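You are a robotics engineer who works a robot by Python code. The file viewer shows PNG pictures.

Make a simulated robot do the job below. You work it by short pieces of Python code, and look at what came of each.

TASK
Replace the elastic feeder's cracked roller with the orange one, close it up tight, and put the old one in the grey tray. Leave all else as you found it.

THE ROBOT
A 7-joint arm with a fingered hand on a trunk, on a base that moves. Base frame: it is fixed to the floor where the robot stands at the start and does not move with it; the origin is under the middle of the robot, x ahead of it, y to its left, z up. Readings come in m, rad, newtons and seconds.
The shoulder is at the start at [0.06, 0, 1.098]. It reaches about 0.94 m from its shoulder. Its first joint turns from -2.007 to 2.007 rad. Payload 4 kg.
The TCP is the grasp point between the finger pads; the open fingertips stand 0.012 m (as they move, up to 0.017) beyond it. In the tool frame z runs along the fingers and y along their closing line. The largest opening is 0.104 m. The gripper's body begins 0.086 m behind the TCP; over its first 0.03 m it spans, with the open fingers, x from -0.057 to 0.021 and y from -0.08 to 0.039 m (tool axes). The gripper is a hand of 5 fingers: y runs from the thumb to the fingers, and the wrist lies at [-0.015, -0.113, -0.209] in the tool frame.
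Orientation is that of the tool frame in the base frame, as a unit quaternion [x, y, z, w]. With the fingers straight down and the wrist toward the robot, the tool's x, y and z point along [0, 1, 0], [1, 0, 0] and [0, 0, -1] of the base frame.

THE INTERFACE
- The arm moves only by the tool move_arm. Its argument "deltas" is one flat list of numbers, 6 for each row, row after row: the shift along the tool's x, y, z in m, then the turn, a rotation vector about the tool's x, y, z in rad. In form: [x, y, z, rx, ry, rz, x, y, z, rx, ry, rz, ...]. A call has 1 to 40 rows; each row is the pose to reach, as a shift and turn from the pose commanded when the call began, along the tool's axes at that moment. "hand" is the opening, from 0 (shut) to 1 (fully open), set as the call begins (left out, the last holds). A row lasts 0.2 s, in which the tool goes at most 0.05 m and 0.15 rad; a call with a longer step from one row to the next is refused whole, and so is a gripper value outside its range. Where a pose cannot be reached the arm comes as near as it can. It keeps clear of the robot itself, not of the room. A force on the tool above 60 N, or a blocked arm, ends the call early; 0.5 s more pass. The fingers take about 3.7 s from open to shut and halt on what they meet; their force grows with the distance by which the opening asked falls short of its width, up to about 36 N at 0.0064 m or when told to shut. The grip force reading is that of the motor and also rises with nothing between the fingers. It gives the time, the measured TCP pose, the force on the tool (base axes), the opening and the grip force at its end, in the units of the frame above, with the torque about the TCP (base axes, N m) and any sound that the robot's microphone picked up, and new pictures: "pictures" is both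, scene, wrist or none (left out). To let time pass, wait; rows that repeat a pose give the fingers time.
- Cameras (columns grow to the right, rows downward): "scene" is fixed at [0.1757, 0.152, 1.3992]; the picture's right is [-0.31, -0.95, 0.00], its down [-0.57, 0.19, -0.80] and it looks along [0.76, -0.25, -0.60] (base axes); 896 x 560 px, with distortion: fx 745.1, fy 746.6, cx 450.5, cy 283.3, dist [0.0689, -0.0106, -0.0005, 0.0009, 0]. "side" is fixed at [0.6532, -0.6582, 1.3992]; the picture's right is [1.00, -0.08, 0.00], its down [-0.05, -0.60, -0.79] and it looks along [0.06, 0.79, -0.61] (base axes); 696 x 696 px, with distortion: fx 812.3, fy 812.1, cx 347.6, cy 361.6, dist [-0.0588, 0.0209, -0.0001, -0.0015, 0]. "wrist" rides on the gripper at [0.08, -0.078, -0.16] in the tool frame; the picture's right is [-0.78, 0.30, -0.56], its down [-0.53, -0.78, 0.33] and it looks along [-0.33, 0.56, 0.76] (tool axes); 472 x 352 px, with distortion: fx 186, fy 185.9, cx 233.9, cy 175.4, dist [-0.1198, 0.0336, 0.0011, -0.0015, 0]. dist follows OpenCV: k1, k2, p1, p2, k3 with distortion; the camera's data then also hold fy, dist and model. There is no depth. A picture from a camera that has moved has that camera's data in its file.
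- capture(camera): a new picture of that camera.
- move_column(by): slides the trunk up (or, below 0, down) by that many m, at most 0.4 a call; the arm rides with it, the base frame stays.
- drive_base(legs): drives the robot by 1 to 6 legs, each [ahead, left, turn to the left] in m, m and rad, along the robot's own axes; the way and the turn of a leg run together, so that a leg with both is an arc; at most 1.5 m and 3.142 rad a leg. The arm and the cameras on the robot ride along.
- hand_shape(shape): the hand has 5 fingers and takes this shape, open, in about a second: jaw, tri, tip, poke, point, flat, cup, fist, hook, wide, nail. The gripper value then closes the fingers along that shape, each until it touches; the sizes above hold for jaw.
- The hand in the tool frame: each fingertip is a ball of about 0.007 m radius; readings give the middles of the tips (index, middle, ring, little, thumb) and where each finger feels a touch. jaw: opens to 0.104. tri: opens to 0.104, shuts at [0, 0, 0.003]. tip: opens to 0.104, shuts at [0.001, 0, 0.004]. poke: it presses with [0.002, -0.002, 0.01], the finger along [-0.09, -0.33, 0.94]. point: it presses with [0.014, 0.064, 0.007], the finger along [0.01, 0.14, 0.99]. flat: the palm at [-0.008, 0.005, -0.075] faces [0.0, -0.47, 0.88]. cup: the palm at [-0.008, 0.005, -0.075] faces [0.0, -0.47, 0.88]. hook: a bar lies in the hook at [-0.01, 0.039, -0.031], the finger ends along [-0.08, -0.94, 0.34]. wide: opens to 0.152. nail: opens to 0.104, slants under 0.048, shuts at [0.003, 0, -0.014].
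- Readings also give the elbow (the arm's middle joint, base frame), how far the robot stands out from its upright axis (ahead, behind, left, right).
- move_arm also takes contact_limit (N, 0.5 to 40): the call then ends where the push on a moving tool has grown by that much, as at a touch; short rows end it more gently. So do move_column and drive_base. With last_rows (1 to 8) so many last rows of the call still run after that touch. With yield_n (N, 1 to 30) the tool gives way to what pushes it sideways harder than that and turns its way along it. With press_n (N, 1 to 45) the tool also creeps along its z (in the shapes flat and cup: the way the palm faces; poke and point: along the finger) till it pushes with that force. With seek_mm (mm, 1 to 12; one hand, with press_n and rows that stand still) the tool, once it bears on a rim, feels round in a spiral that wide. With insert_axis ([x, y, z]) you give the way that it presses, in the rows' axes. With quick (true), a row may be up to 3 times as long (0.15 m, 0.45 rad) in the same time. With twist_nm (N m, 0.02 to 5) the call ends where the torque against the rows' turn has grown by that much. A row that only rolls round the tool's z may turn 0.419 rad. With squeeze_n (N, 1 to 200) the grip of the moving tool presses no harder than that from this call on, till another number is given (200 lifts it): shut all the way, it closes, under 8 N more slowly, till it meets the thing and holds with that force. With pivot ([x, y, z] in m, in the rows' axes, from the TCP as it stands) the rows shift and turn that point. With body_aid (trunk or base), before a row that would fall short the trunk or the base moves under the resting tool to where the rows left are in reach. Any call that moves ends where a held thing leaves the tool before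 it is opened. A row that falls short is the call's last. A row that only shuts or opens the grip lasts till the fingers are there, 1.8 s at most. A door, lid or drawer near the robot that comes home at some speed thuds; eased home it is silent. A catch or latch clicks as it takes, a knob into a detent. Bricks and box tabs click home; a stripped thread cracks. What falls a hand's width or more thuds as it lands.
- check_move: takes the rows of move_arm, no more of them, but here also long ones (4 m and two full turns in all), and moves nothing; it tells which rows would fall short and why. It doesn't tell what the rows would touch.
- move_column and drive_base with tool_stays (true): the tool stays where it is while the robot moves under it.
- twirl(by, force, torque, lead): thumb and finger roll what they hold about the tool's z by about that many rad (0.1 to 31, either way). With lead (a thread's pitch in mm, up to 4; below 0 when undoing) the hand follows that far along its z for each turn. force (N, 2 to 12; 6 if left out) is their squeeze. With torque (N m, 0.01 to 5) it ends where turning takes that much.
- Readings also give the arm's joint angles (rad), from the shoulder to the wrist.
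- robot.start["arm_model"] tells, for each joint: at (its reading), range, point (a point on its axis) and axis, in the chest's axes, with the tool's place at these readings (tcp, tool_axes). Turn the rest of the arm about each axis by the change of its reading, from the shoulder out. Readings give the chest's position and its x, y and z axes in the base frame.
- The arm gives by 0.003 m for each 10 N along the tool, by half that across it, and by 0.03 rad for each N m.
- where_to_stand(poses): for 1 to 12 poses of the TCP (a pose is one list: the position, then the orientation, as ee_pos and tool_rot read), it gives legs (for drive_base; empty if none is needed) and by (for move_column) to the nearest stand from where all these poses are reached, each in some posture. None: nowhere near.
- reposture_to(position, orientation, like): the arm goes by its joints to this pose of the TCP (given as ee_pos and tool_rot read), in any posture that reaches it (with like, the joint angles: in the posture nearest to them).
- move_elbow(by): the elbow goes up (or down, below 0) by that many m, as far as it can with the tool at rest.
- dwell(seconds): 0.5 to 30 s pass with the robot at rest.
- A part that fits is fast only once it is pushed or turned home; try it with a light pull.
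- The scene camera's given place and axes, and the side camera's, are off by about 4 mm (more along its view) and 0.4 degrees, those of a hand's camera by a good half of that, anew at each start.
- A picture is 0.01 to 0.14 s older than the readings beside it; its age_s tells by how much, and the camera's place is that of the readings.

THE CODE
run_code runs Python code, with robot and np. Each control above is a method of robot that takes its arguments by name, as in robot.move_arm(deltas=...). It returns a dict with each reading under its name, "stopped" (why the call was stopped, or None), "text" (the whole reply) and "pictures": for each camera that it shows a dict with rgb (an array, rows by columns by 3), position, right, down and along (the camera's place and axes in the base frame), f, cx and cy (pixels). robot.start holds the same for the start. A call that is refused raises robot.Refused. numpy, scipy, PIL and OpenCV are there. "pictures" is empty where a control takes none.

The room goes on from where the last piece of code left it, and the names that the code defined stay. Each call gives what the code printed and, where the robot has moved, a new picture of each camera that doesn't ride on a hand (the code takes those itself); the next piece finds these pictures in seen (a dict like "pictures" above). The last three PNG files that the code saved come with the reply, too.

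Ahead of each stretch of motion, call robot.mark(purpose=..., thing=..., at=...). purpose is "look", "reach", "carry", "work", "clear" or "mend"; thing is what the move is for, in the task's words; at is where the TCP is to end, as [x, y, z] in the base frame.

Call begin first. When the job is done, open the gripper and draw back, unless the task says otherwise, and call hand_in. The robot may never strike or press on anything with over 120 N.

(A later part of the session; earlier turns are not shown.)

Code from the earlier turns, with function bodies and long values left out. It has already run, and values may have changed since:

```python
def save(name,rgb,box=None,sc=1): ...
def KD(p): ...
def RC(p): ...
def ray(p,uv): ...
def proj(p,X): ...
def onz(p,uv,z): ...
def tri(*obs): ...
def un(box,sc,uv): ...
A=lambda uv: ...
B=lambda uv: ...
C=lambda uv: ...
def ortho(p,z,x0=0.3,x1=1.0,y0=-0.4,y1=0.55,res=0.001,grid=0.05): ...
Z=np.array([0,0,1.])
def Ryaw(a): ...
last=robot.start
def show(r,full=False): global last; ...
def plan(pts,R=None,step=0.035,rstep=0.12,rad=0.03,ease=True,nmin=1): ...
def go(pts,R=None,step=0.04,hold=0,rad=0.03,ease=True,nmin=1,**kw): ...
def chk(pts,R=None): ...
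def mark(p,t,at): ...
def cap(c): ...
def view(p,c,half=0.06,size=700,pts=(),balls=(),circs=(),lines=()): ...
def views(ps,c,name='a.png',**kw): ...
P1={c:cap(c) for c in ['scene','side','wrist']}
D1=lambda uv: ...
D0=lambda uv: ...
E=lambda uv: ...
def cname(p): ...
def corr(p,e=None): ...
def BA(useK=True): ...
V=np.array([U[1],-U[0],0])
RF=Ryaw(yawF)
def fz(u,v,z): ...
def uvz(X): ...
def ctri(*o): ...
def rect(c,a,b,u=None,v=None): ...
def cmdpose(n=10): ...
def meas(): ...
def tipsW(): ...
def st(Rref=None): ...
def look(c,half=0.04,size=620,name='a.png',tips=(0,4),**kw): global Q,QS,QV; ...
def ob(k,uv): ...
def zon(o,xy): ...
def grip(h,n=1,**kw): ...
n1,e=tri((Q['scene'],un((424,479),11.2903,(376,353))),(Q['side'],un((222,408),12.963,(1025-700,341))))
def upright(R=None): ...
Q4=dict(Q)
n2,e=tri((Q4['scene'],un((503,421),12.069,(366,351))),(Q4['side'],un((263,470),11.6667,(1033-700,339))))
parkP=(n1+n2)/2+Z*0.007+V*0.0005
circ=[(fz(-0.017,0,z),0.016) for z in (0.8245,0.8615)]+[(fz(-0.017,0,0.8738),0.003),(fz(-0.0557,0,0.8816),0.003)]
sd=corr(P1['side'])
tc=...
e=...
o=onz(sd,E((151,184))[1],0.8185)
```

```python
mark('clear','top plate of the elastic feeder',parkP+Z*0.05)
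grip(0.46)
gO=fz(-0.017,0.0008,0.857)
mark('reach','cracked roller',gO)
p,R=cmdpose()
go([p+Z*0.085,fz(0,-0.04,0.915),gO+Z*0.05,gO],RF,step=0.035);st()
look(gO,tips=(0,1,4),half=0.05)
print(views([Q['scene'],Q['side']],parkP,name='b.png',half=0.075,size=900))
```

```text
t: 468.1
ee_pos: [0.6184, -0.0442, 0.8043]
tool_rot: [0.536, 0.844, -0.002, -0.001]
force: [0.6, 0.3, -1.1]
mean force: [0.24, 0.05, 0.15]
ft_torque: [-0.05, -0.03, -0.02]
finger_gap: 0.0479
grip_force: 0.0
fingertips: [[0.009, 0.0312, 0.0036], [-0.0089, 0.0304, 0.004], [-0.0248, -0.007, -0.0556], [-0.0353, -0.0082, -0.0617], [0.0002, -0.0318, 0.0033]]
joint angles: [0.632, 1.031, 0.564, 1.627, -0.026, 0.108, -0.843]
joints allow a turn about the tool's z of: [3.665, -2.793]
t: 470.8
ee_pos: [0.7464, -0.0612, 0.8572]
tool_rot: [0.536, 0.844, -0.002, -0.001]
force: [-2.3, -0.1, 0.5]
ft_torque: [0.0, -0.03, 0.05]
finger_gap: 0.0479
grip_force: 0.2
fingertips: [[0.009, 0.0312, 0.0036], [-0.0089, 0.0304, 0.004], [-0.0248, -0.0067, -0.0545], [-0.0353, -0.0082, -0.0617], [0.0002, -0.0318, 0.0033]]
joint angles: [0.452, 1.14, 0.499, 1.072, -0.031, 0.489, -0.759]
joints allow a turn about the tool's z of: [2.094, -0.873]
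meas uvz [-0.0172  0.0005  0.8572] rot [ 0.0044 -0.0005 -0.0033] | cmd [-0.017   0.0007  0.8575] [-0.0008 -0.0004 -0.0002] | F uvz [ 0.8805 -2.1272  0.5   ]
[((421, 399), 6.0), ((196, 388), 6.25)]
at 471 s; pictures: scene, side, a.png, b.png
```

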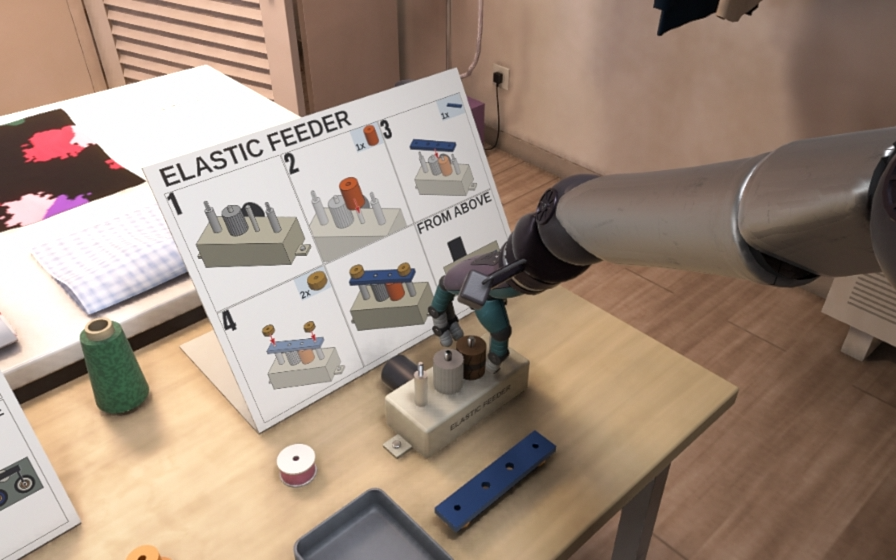

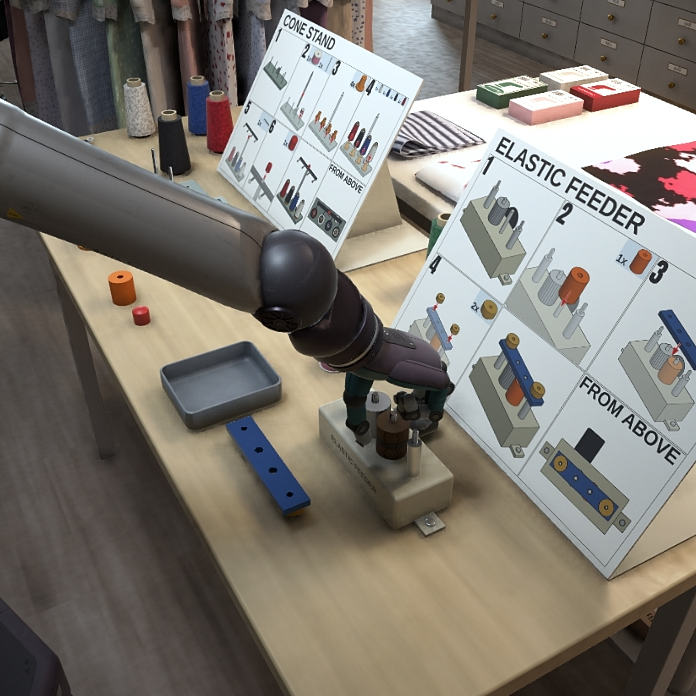

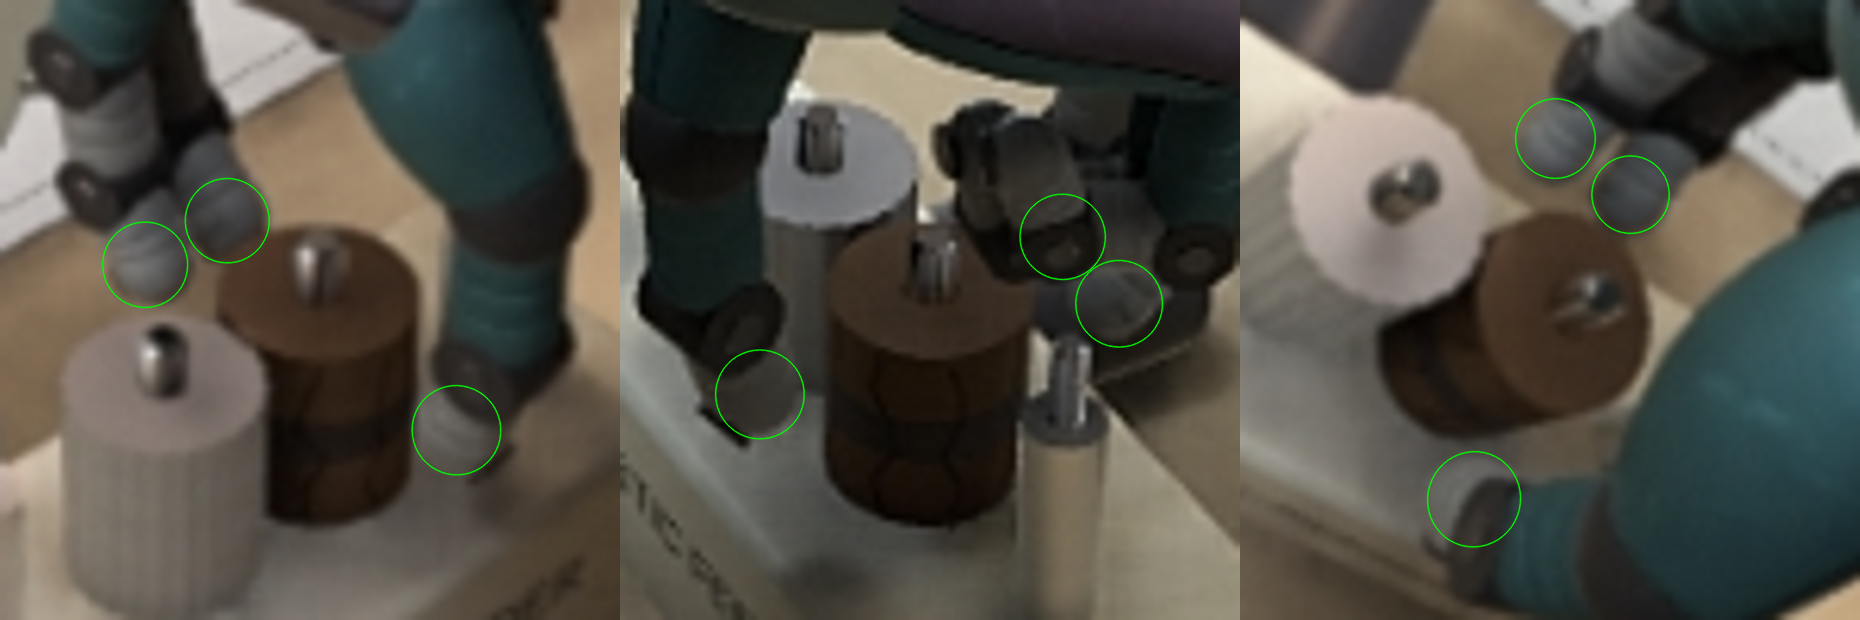

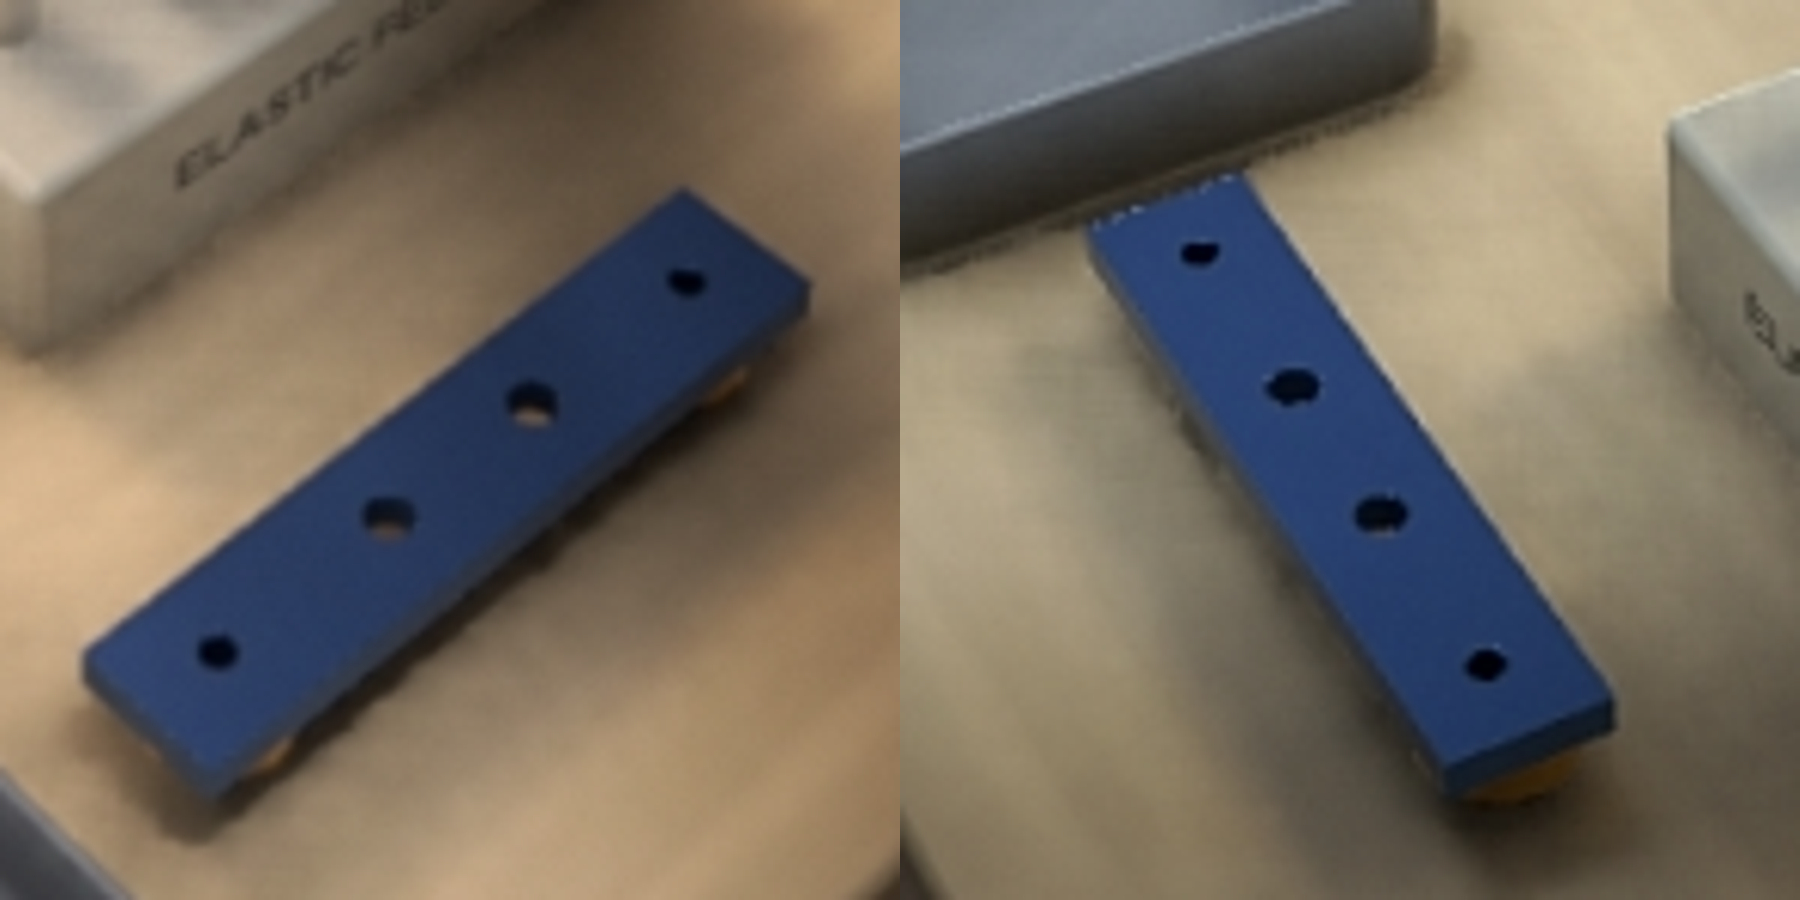

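```python
Q5=dict(Q)
hs=[]
for a,b in [((217,651),(1199,252)),((389,517),(1293,386)),((531,404),(1381,514)),((686,282),(1486,664))]:
    X,e=tri((Q5['scene'],un((421,399),6,a)),(Q5['side'],un((196,388),6.25,(b[0]-900,b[1]))));hs.append(X);print(uvz(X),e)
grip(0.0,squeeze_n=12);st()
Qold={k:corr(cap(k)) for k in ['scene','side','wrist']}; rold=dict(last)
tray=fz(0.198,-0.10,0.8145)
mark('carry','cracked roller',tray)
go([gO+Z*0.056],RF,step=0.005,ease=False,contact_limit=10);st()
look(gO+Z*0.03,tips=(0,1,4),half=0.05)
```

```text
[ 0.107  -0.1102  0.8041] [0.0002, 0.0002]
[ 0.0685 -0.11    0.8039] [0.0, 0.0]
[ 0.0344 -0.1097  0.8035] [0.0001, 0.0001]
[-0.0043 -0.1097  0.8038] [0.0, 0.0]
t: 472.7
ee_pos: [0.7471, -0.0626, 0.858]
tool_rot: [0.536, 0.844, -0.001, -0.001]
force: [1.1, 0.1, -0.2]
mean force: [0.53, 0.1, 0.1]
ft_torque: [0.03, -0.06, 0.02]
finger_gap: 0.0271
grip_force: 8.2
fingertips: [[0.0085, 0.0197, 0.0036], [-0.0085, 0.02, 0.004], [-0.0252, -0.0068, -0.061], [-0.0355, -0.0078, -0.0666], [0.001, -0.0215, 0.0021]]
touch: [[0.0061, 0.0146, 0.0042], [-0.006, 0.0154, 0.0048], -, -, [0.0021, -0.0153, 0.0032]]
joint angles: [0.452, 1.141, 0.499, 1.072, -0.031, 0.489, -0.759]
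joints allow a turn about the tool's z of: [2.094, -0.873]
meas uvz [-0.0188  0.0006  0.858 ] rot [ 0.0028  0.0006 -0.0033] | cmd [-0.0171  0.001   0.857 ] [-0.0016 -0.0013  0.0002] | F uvz [-0.3738  1.0394 -0.2   ]
t: 475.8
ee_pos: [0.7457, -0.0619, 0.9137]
tool_rot: [0.537, 0.844, -0.002, -0.001]
force: [0.3, 0.3, 0.5]
ft_torque: [0.0, 0.01, 0.01]
finger_gap: 0.026
grip_force: 12.5
fingertips: [[0.0085, 0.0197, 0.0036], [-0.0085, 0.02, 0.004], [-0.0253, -0.004, -0.0657], [-0.0372, -0.0049, -0.071], [0.0, -0.02, 0.003]]
touch: [[0.0061, 0.0164, 0.0036], [-0.0058, 0.0159, 0.0044], -, -, [0.0009, -0.0152, 0.002]]
joint angles: [0.454, 1.042, 0.497, 1.075, -0.023, 0.572, -0.721]
joints allow a turn about the tool's z of: [2.094, -0.873]
meas uvz [-0.0176 -0.0004  0.9137] rot [ 0.0044 -0.0005 -0.0016] | cmd [-0.0169  0.0005  0.913 ] [ 0.0007  0.0004 -0.0002] | F uvz [0.1453 0.3986 0.5   ]
at 476 s; pictures: scene, side, a.png
```

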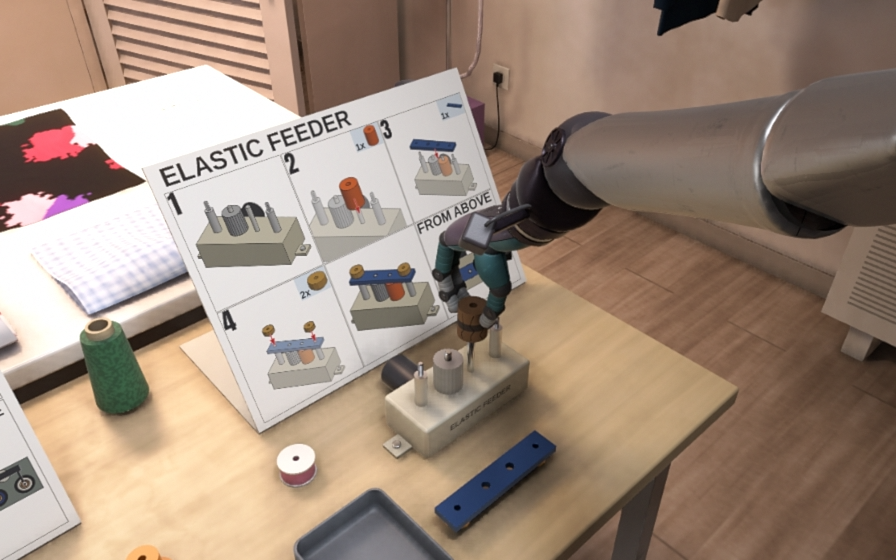

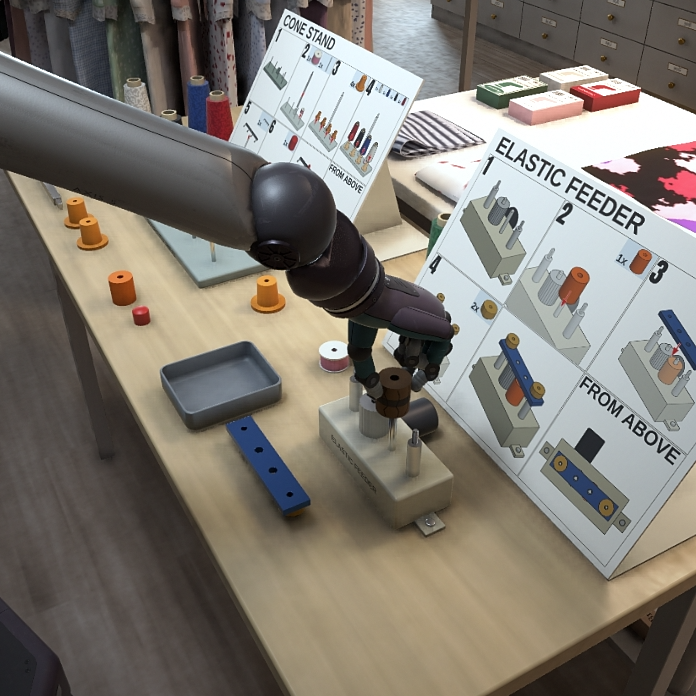

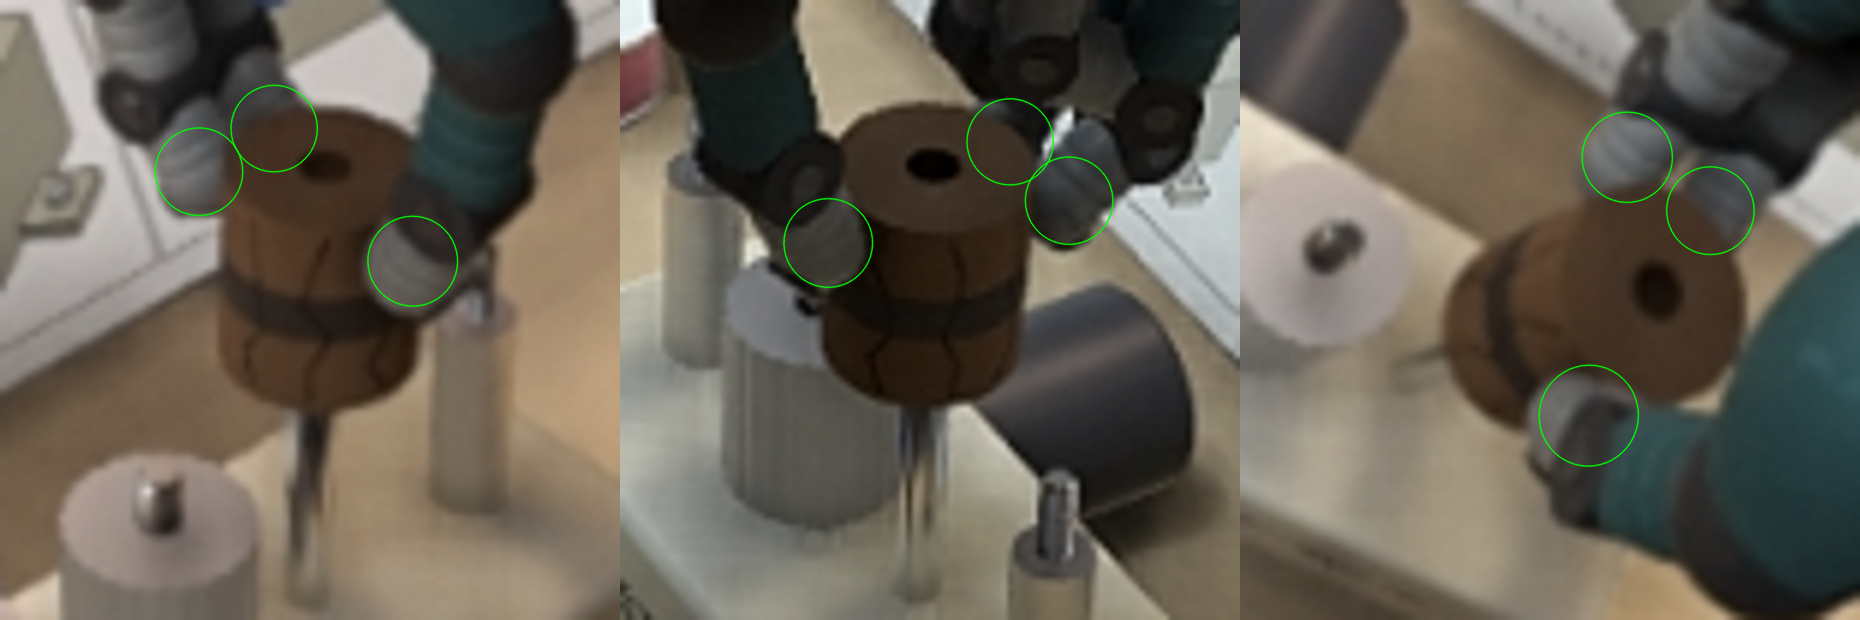

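```python
print(uvz(tri(ob('scene',(325,165)),ob('side',(933,165)))[0]))
Qold2=dict(Q)
go([fz(0,-0.045,0.925),fz(0.19,-0.10,0.895),tray+Z*0.008],RF,step=0.04);st()
go([tray-Z*0.005],RF,step=0.0025,ease=False,contact_limit=2.0);st()
look(tray,tips=(0,1,4),half=0.075)
save('b.png',Q['wrist']['rgb'],None,2.5)
```

```text
[-0.0172 -0.001   0.9186]
t: 478.6
ee_pos: [0.5635, 0.0914, 0.8237]
tool_rot: [0.536, 0.844, -0.002, -0.001]
force: [0.5, 1.4, -1.1]
ft_torque: [0.02, 0.01, -0.01]
finger_gap: 0.0255
grip_force: 8.1
fingertips: [[0.0078, 0.019, 0.0036], [-0.0092, 0.0198, 0.0042], [-0.0253, -0.004, -0.0657], [-0.0372, -0.0049, -0.071], [-0.0003, -0.0208, 0.0033]]
touch: [[0.0045, 0.0147, 0.0036], [-0.0064, 0.0162, 0.0041], -, -, [0.0001, -0.0164, 0.0033]]
joint angles: [0.255, 0.833, 0.403, 1.885, 0.033, -0.115, -0.536]
joints allow a turn about the tool's z of: [0.698, -3.316]
meas uvz [ 0.1983 -0.1009  0.8237] rot [ 0.0044 -0.0005 -0.0033] | cmd [ 0.1985 -0.1004  0.8227] [0.0017 0.0023 0.0008] | F uvz [ 1.058   1.0444 -1.1   ]
t: 480.2
ee_pos: [0.5641, 0.0916, 0.8162]
tool_rot: [0.537, 0.844, -0.002, -0.001]
force: [-0.2, -0.3, -0.1]
ft_torque: [0.01, -0.02, -0.02]
finger_gap: 0.0266
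grip_force: 9.1
fingertips: [[0.0076, 0.0186, 0.0037], [-0.009, 0.0198, 0.0043], [-0.0253, -0.004, -0.0657], [-0.0372, -0.0049, -0.071], [-0.0003, -0.0208, 0.0033]]
touch: [[0.0049, 0.0155, 0.0031], [-0.0055, 0.015, 0.0044], -, -, [-0.0001, -0.0161, 0.0028]]
joint angles: [0.253, 0.853, 0.401, 1.876, 0.028, -0.129, -0.538]
joints allow a turn about the tool's z of: [0.698, -3.316]
stopped in row 6: the force on the tool changed by as much as was asked; the commanded pose now lies on the row's line, as far along as the tool got
meas uvz [ 0.1983 -0.1002  0.8162] rot [ 0.0044 -0.0005 -0.0016] | cmd [ 0.1983 -0.1     0.8164] [-0.0036  0.0011 -0.0005] | F uvz [-0.1875 -0.308  -0.1   ]
at 480 s; pictures: scene, side, a.png, b.png
```

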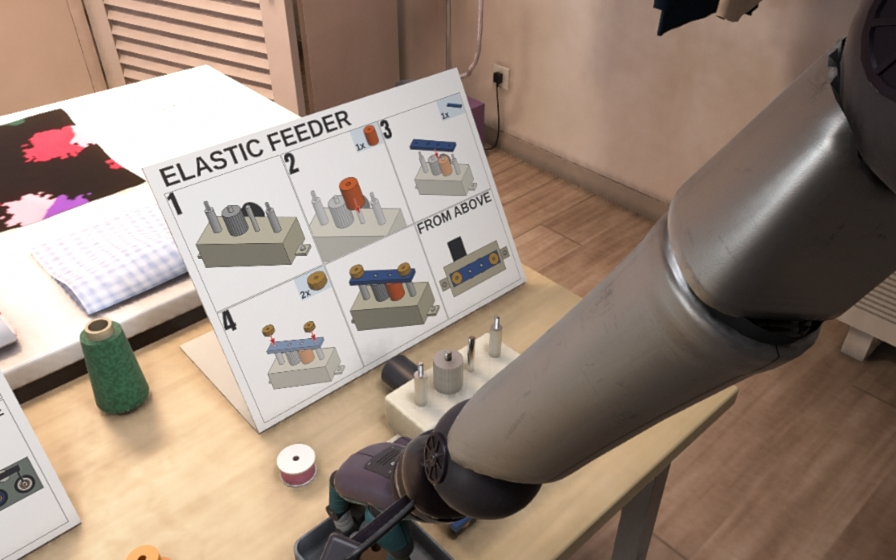

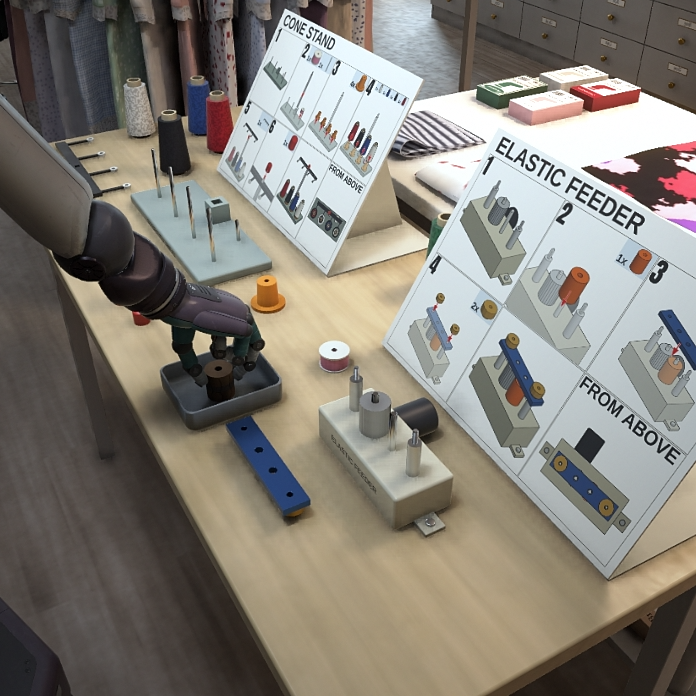

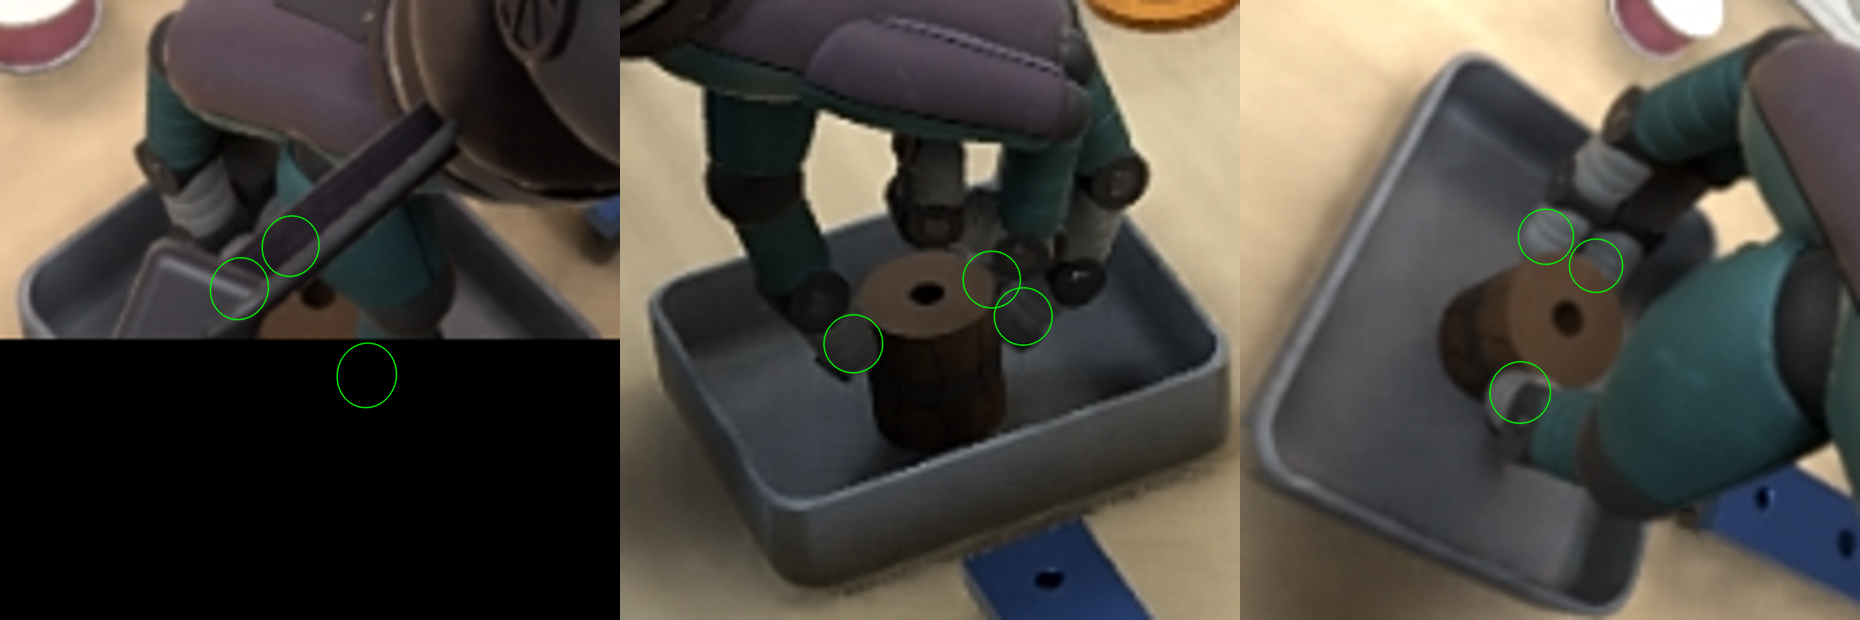

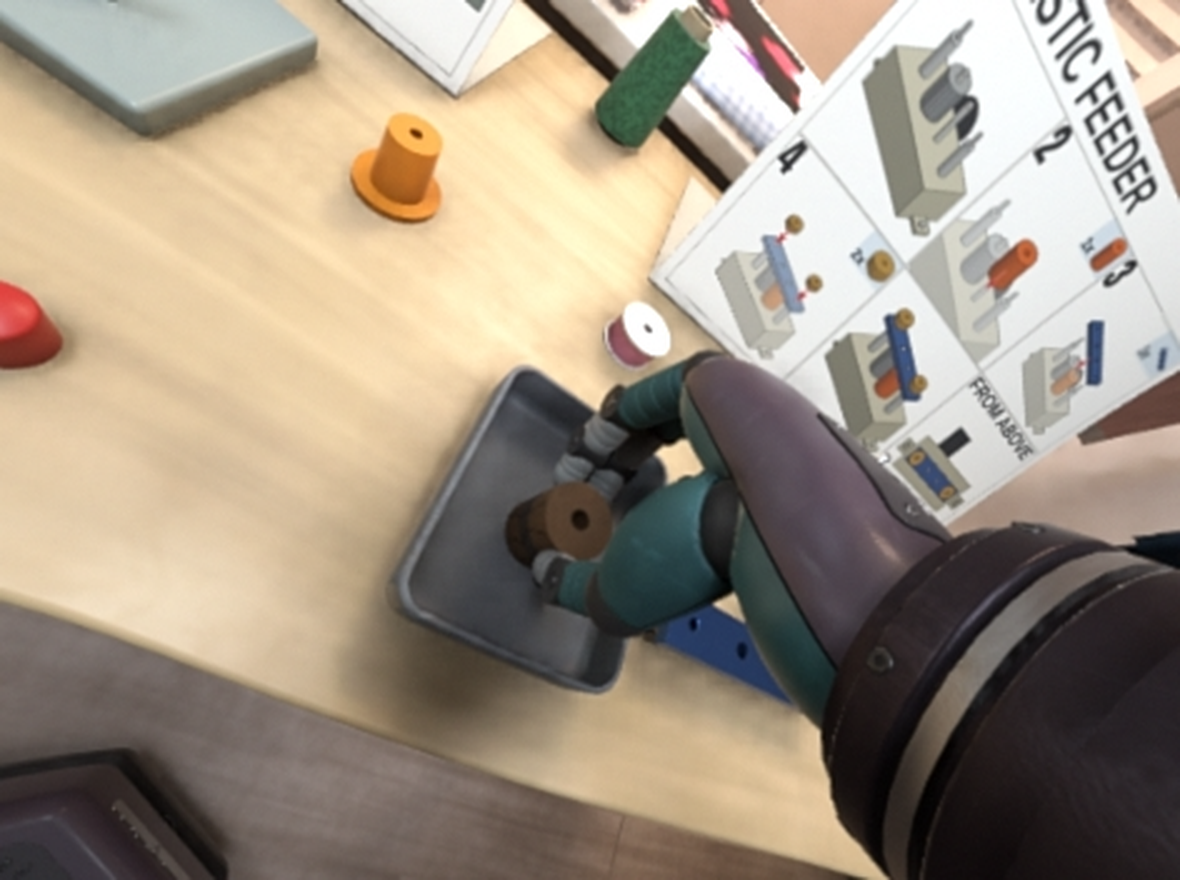

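```python
oN=np.array([0.4195,0.309,0.8175]); RN=Ryaw(np.radians(38))
gN=oN-Z*0.007
p,R=cmdpose()
chk([p+Z*0.06,gN+Z*0.07,gN],RN)
mark('clear','cracked roller',tray+Z*0.05)
grip(0.48)
mark('reach','orange roller',gN)
go([p+Z*0.065,gN+Z*0.075,gN+Z*0.028],RN,step=0.04);st(RN)
look(oN,tips=(0,1,4),half=0.05,circs=[(oN,0.0165),(oN-Z*0.036,0.0165)])
```

```text
every row is in reach
fingertips at the last pose, as now bent (base frame): [[0.43, 0.327, 0.807], [0.44, 0.313, 0.806], [0.432, 0.287, 0.876], [0.439, 0.277, 0.881], [0.403, 0.296, 0.807]]
t: 481.7
ee_pos: [0.5639, 0.0918, 0.8163]
tool_rot: [0.536, 0.844, -0.002, -0.001]
force: [0.7, 0.5, -0.1]
mean force: [-0.07, 0.13, -0.23]
ft_torque: [0.02, 0.02, -0.06]
finger_gap: 0.0499
grip_force: 0.0
fingertips: [[0.0091, 0.0315, 0.0039], [-0.009, 0.0329, 0.0042], [-0.0251, -0.0075, -0.056], [-0.0373, -0.0079, -0.0618], [-0.0004, -0.0339, 0.0028]]
joint angles: [0.253, 0.853, 0.401, 1.878, 0.028, -0.127, -0.538]
joints allow a turn about the tool's z of: [0.698, -3.316]
t: 485.4
ee_pos: [0.4199, 0.3092, 0.8387]
tool_rot: [0.439, 0.899, 0.001, 0.0]
force: [-0.6, 0.3, 0.1]
ft_torque: [-0.01, -0.03, 0.01]
finger_gap: 0.0499
grip_force: 0.1
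fingertips: [[0.0091, 0.0315, 0.0039], [-0.009, 0.0329, 0.0042], [-0.0251, -0.0075, -0.056], [-0.0373, -0.0079, -0.0618], [-0.0004, -0.0339, 0.0028]]
joint angles: [-0.548, 0.688, 0.154, 2.056, 0.314, -0.262, -0.358]
joints allow a turn about the tool's z of: [0.349, -3.84]
meas uvz [ 0.4564 -0.1391  0.8387] rot [-0.0018  0.0009  0.0009] | cmd [ 0.4564 -0.1395  0.8384] [-0.0019 -0.0009  0.0003] | F uvz [ 0.5253 -0.4172  0.1   ]
at 485 s; pictures: scene, side, a.png
```

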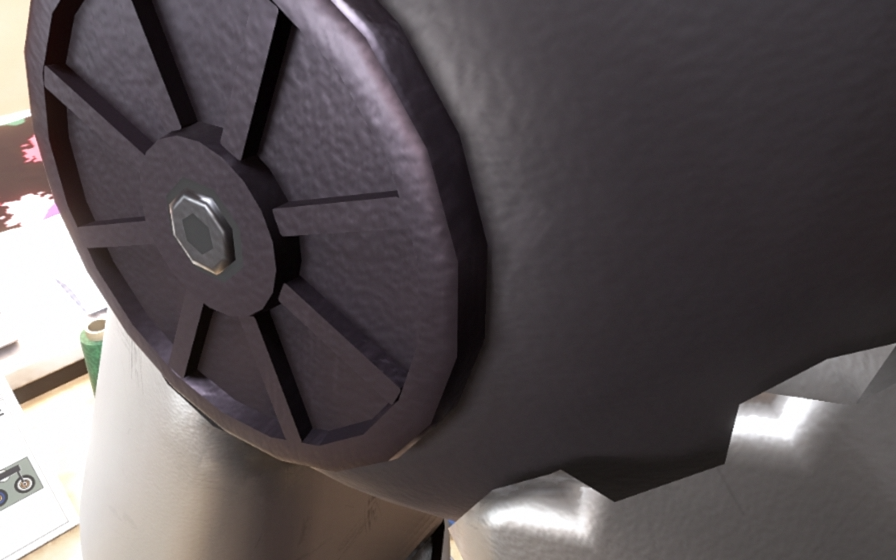

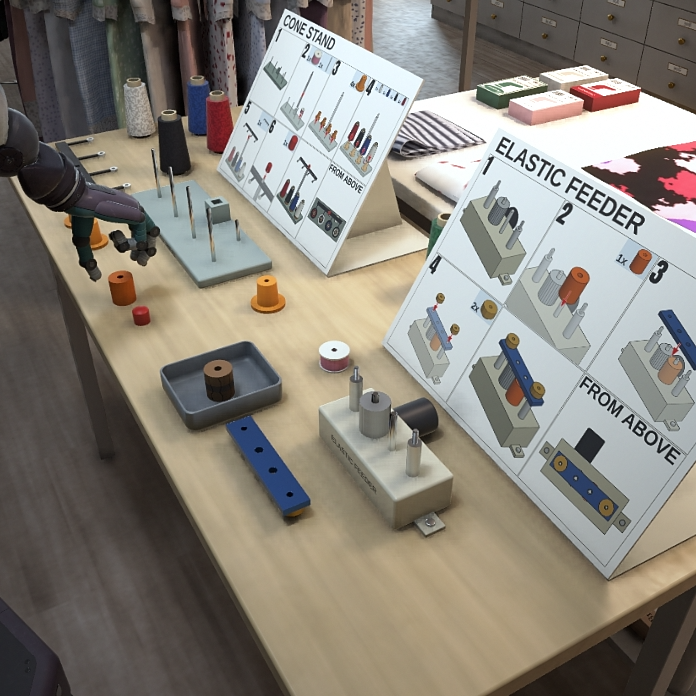

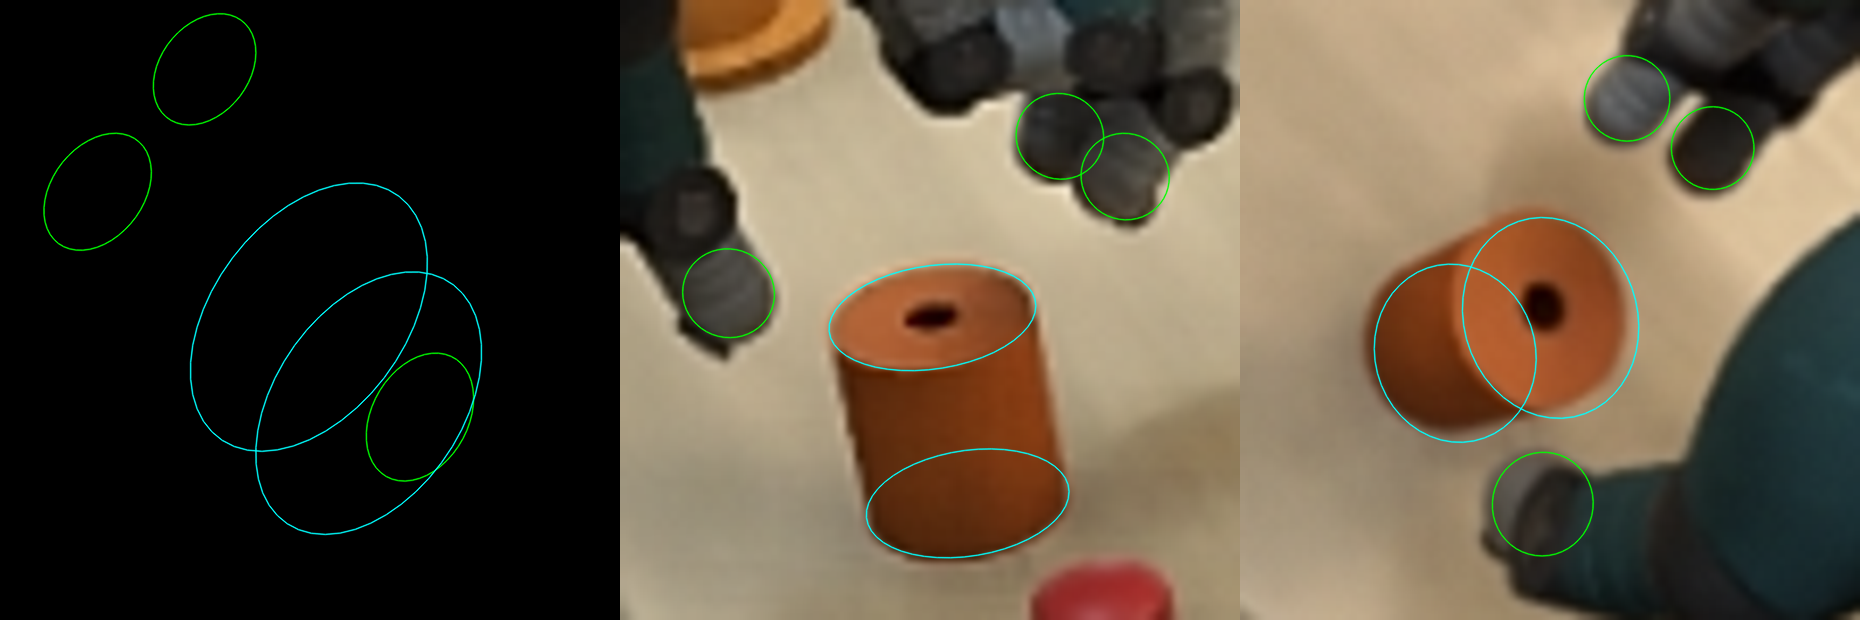

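```python
oN,e=tri(ob('side',(931,317)),ob('wrist',(1543,306)));print(oN,e,last['elbow'])
gN=oN-Z*0.0075+RN.apply([0.0003,0.0008,0])
mark('reach','orange roller',gN)
go([gN+Z*0.015,gN],RN,step=0.012,hand=0.42);st(RN)
grip(0.0,n=2,squeeze_n=12);st(RN)
look(oN,tips=(0,1,4),half=0.05,circs=[(oN,0.0165),(oN-Z*0.036,0.0165)])
```

```text
[0.419  0.311  0.8163] [0.0002, 0.0002] [0.2501, 0.1163, 1.3715]
t: 486.6
ee_pos: [0.4194, 0.3119, 0.809]
tool_rot: [0.44, 0.898, 0.001, 0.0]
force: [0.3, -0.6, 0.0]
ft_torque: [0.0, 0.02, 0.0]
finger_gap: 0.0444
grip_force: 0.1
fingertips: [[0.0095, 0.0285, 0.0039], [-0.0093, 0.0297, 0.0044], [-0.0253, -0.0078, -0.0555], [-0.0373, -0.0079, -0.0618], [-0.0002, -0.0299, 0.0026]]
joint angles: [-0.538, 0.782, 0.171, 2.033, 0.29, -0.332, -0.347]
joints allow a turn about the tool's z of: [0.524, -3.84]
meas uvz [ 0.4591 -0.1384  0.809 ] rot [-0.0018  0.0009  0.0036] | cmd [ 0.4589 -0.1379  0.8087] [-0.0005 -0.0009  0.0006] | F uvz [-0.6706  0.0186  0.    ]
t: 488.4
ee_pos: [0.4195, 0.3121, 0.8089]
tool_rot: [0.44, 0.898, 0.001, 0.0]
force: [0.1, 0.4, 0.5]
mean force: [0.08, 0.18, 0.08]
ft_torque: [0.02, 0.01, 0.0]
finger_gap: 0.0256
grip_force: 12.2
fingertips: [[0.009, 0.0191, 0.0041], [-0.0075, 0.0193, 0.0037], [-0.0247, -0.0069, -0.0634], [-0.0363, -0.0065, -0.0677], [0.0, -0.0208, 0.0033]]
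touch: [[0.0072, 0.0143, 0.0048], [-0.0086, 0.0153, 0.0042], -, -, [-0.0014, -0.0162, 0.0035]]
joint angles: [-0.538, 0.782, 0.171, 2.033, 0.29, -0.333, -0.347]
joints allow a turn about the tool's z of: [0.524, -3.84]
meas uvz [ 0.4592 -0.1382  0.8089] rot [-0.0018  0.0009  0.0036] | cmd [ 0.4583 -0.1382  0.8088] [-0.0012 -0.0009  0.    ] | F uvz [0.3204 0.2595 0.5   ]
at 488 s; pictures: scene, side, a.png
```

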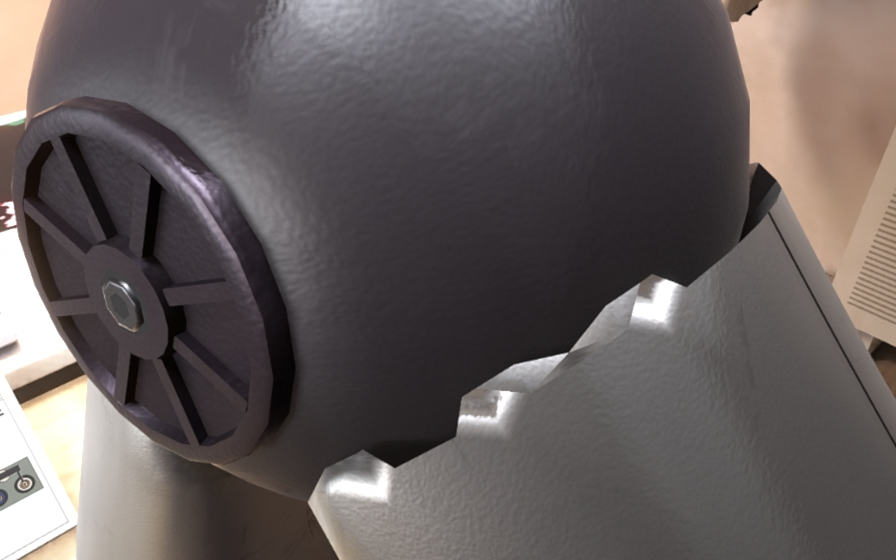

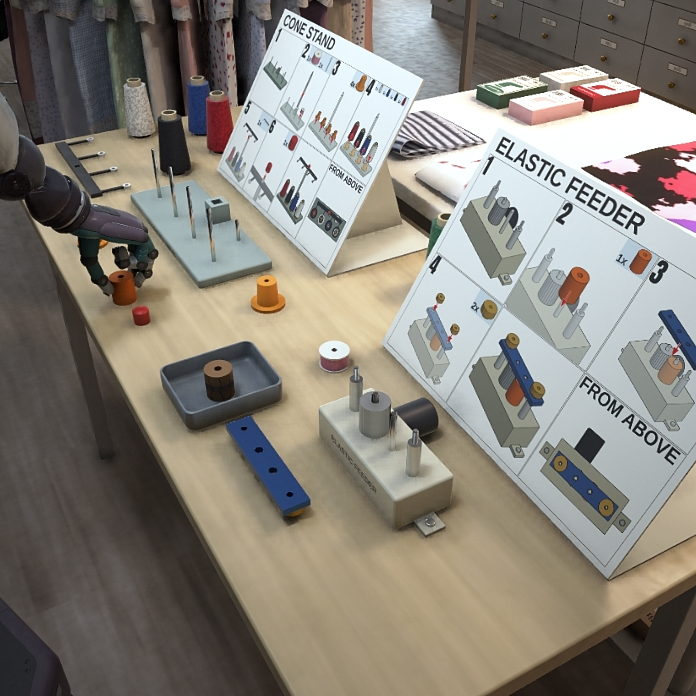

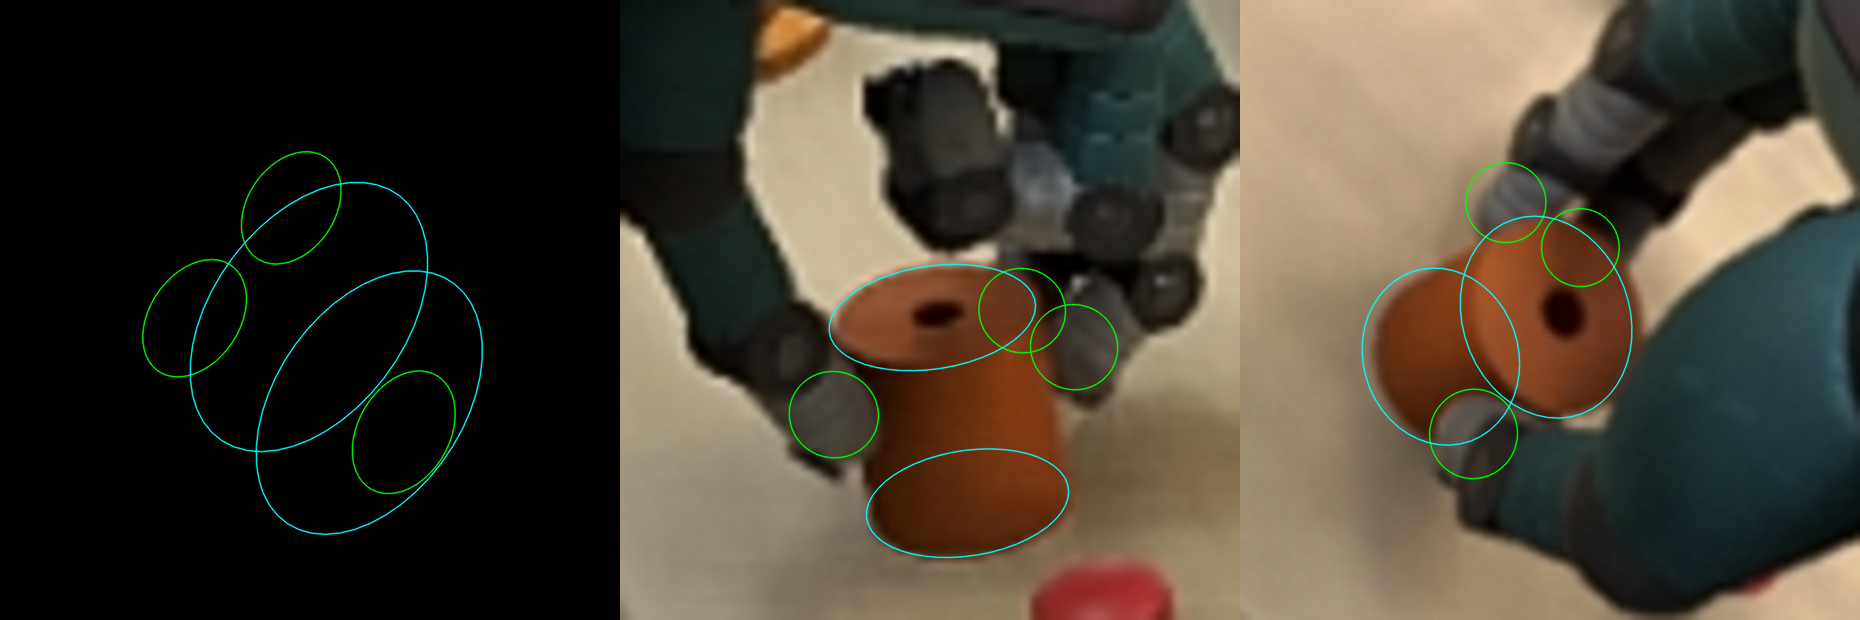

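```python
hov=fz(-0.017,0.0010,0.908)
mark('carry','orange roller',fz(-0.017,0.001,0.855))
p,R=cmdpose()
go([p+Z*0.085,fz(0.02,-0.05,0.935),hov+Z*0.02,hov],RF,step=0.042,rad=0.04);st()
c=fz(-0.017,0,0.9155)
look(c-Z*0.025,tips=(),half=0.04,circs=[(c,0.0165),(c-Z*0.036,0.0165)],pts=[c,fz(-0.017,0,0.8738)])
```

```text
t: 493.7
ee_pos: [0.746, -0.061, 0.9073]
tool_rot: [0.537, 0.844, -0.001, 0.002]
force: [-0.1, -0.3, -0.9]
ft_torque: [0.01, 0.02, 0.01]
finger_gap: 0.0253
grip_force: 11.9
fingertips: [[0.0088, 0.0182, 0.0042], [-0.0089, 0.0188, 0.0037], [-0.0244, -0.0052, -0.0643], [-0.037, -0.0049, -0.0708], [0.0, -0.0208, 0.0033]]
touch: [[0.0073, 0.0136, 0.0045], [-0.0078, 0.015, 0.0048], -, -, [-0.0012, -0.0163, 0.0023]]
joint angles: [0.438, 1.045, 0.468, 1.08, 0.028, 0.553, -0.757]
joints allow a turn about the tool's z of: [2.094, -0.873]
meas uvz [-0.0169  0.0002  0.9073] rot [-0.0005 -0.0044 -0.0016] | cmd [-0.0167  0.0013  0.9081] [-0.0005  0.0006 -0.0008] | F uvz [-0.2297 -0.2173 -0.9   ]
at 494 s; pictures: scene, side, a.png
```

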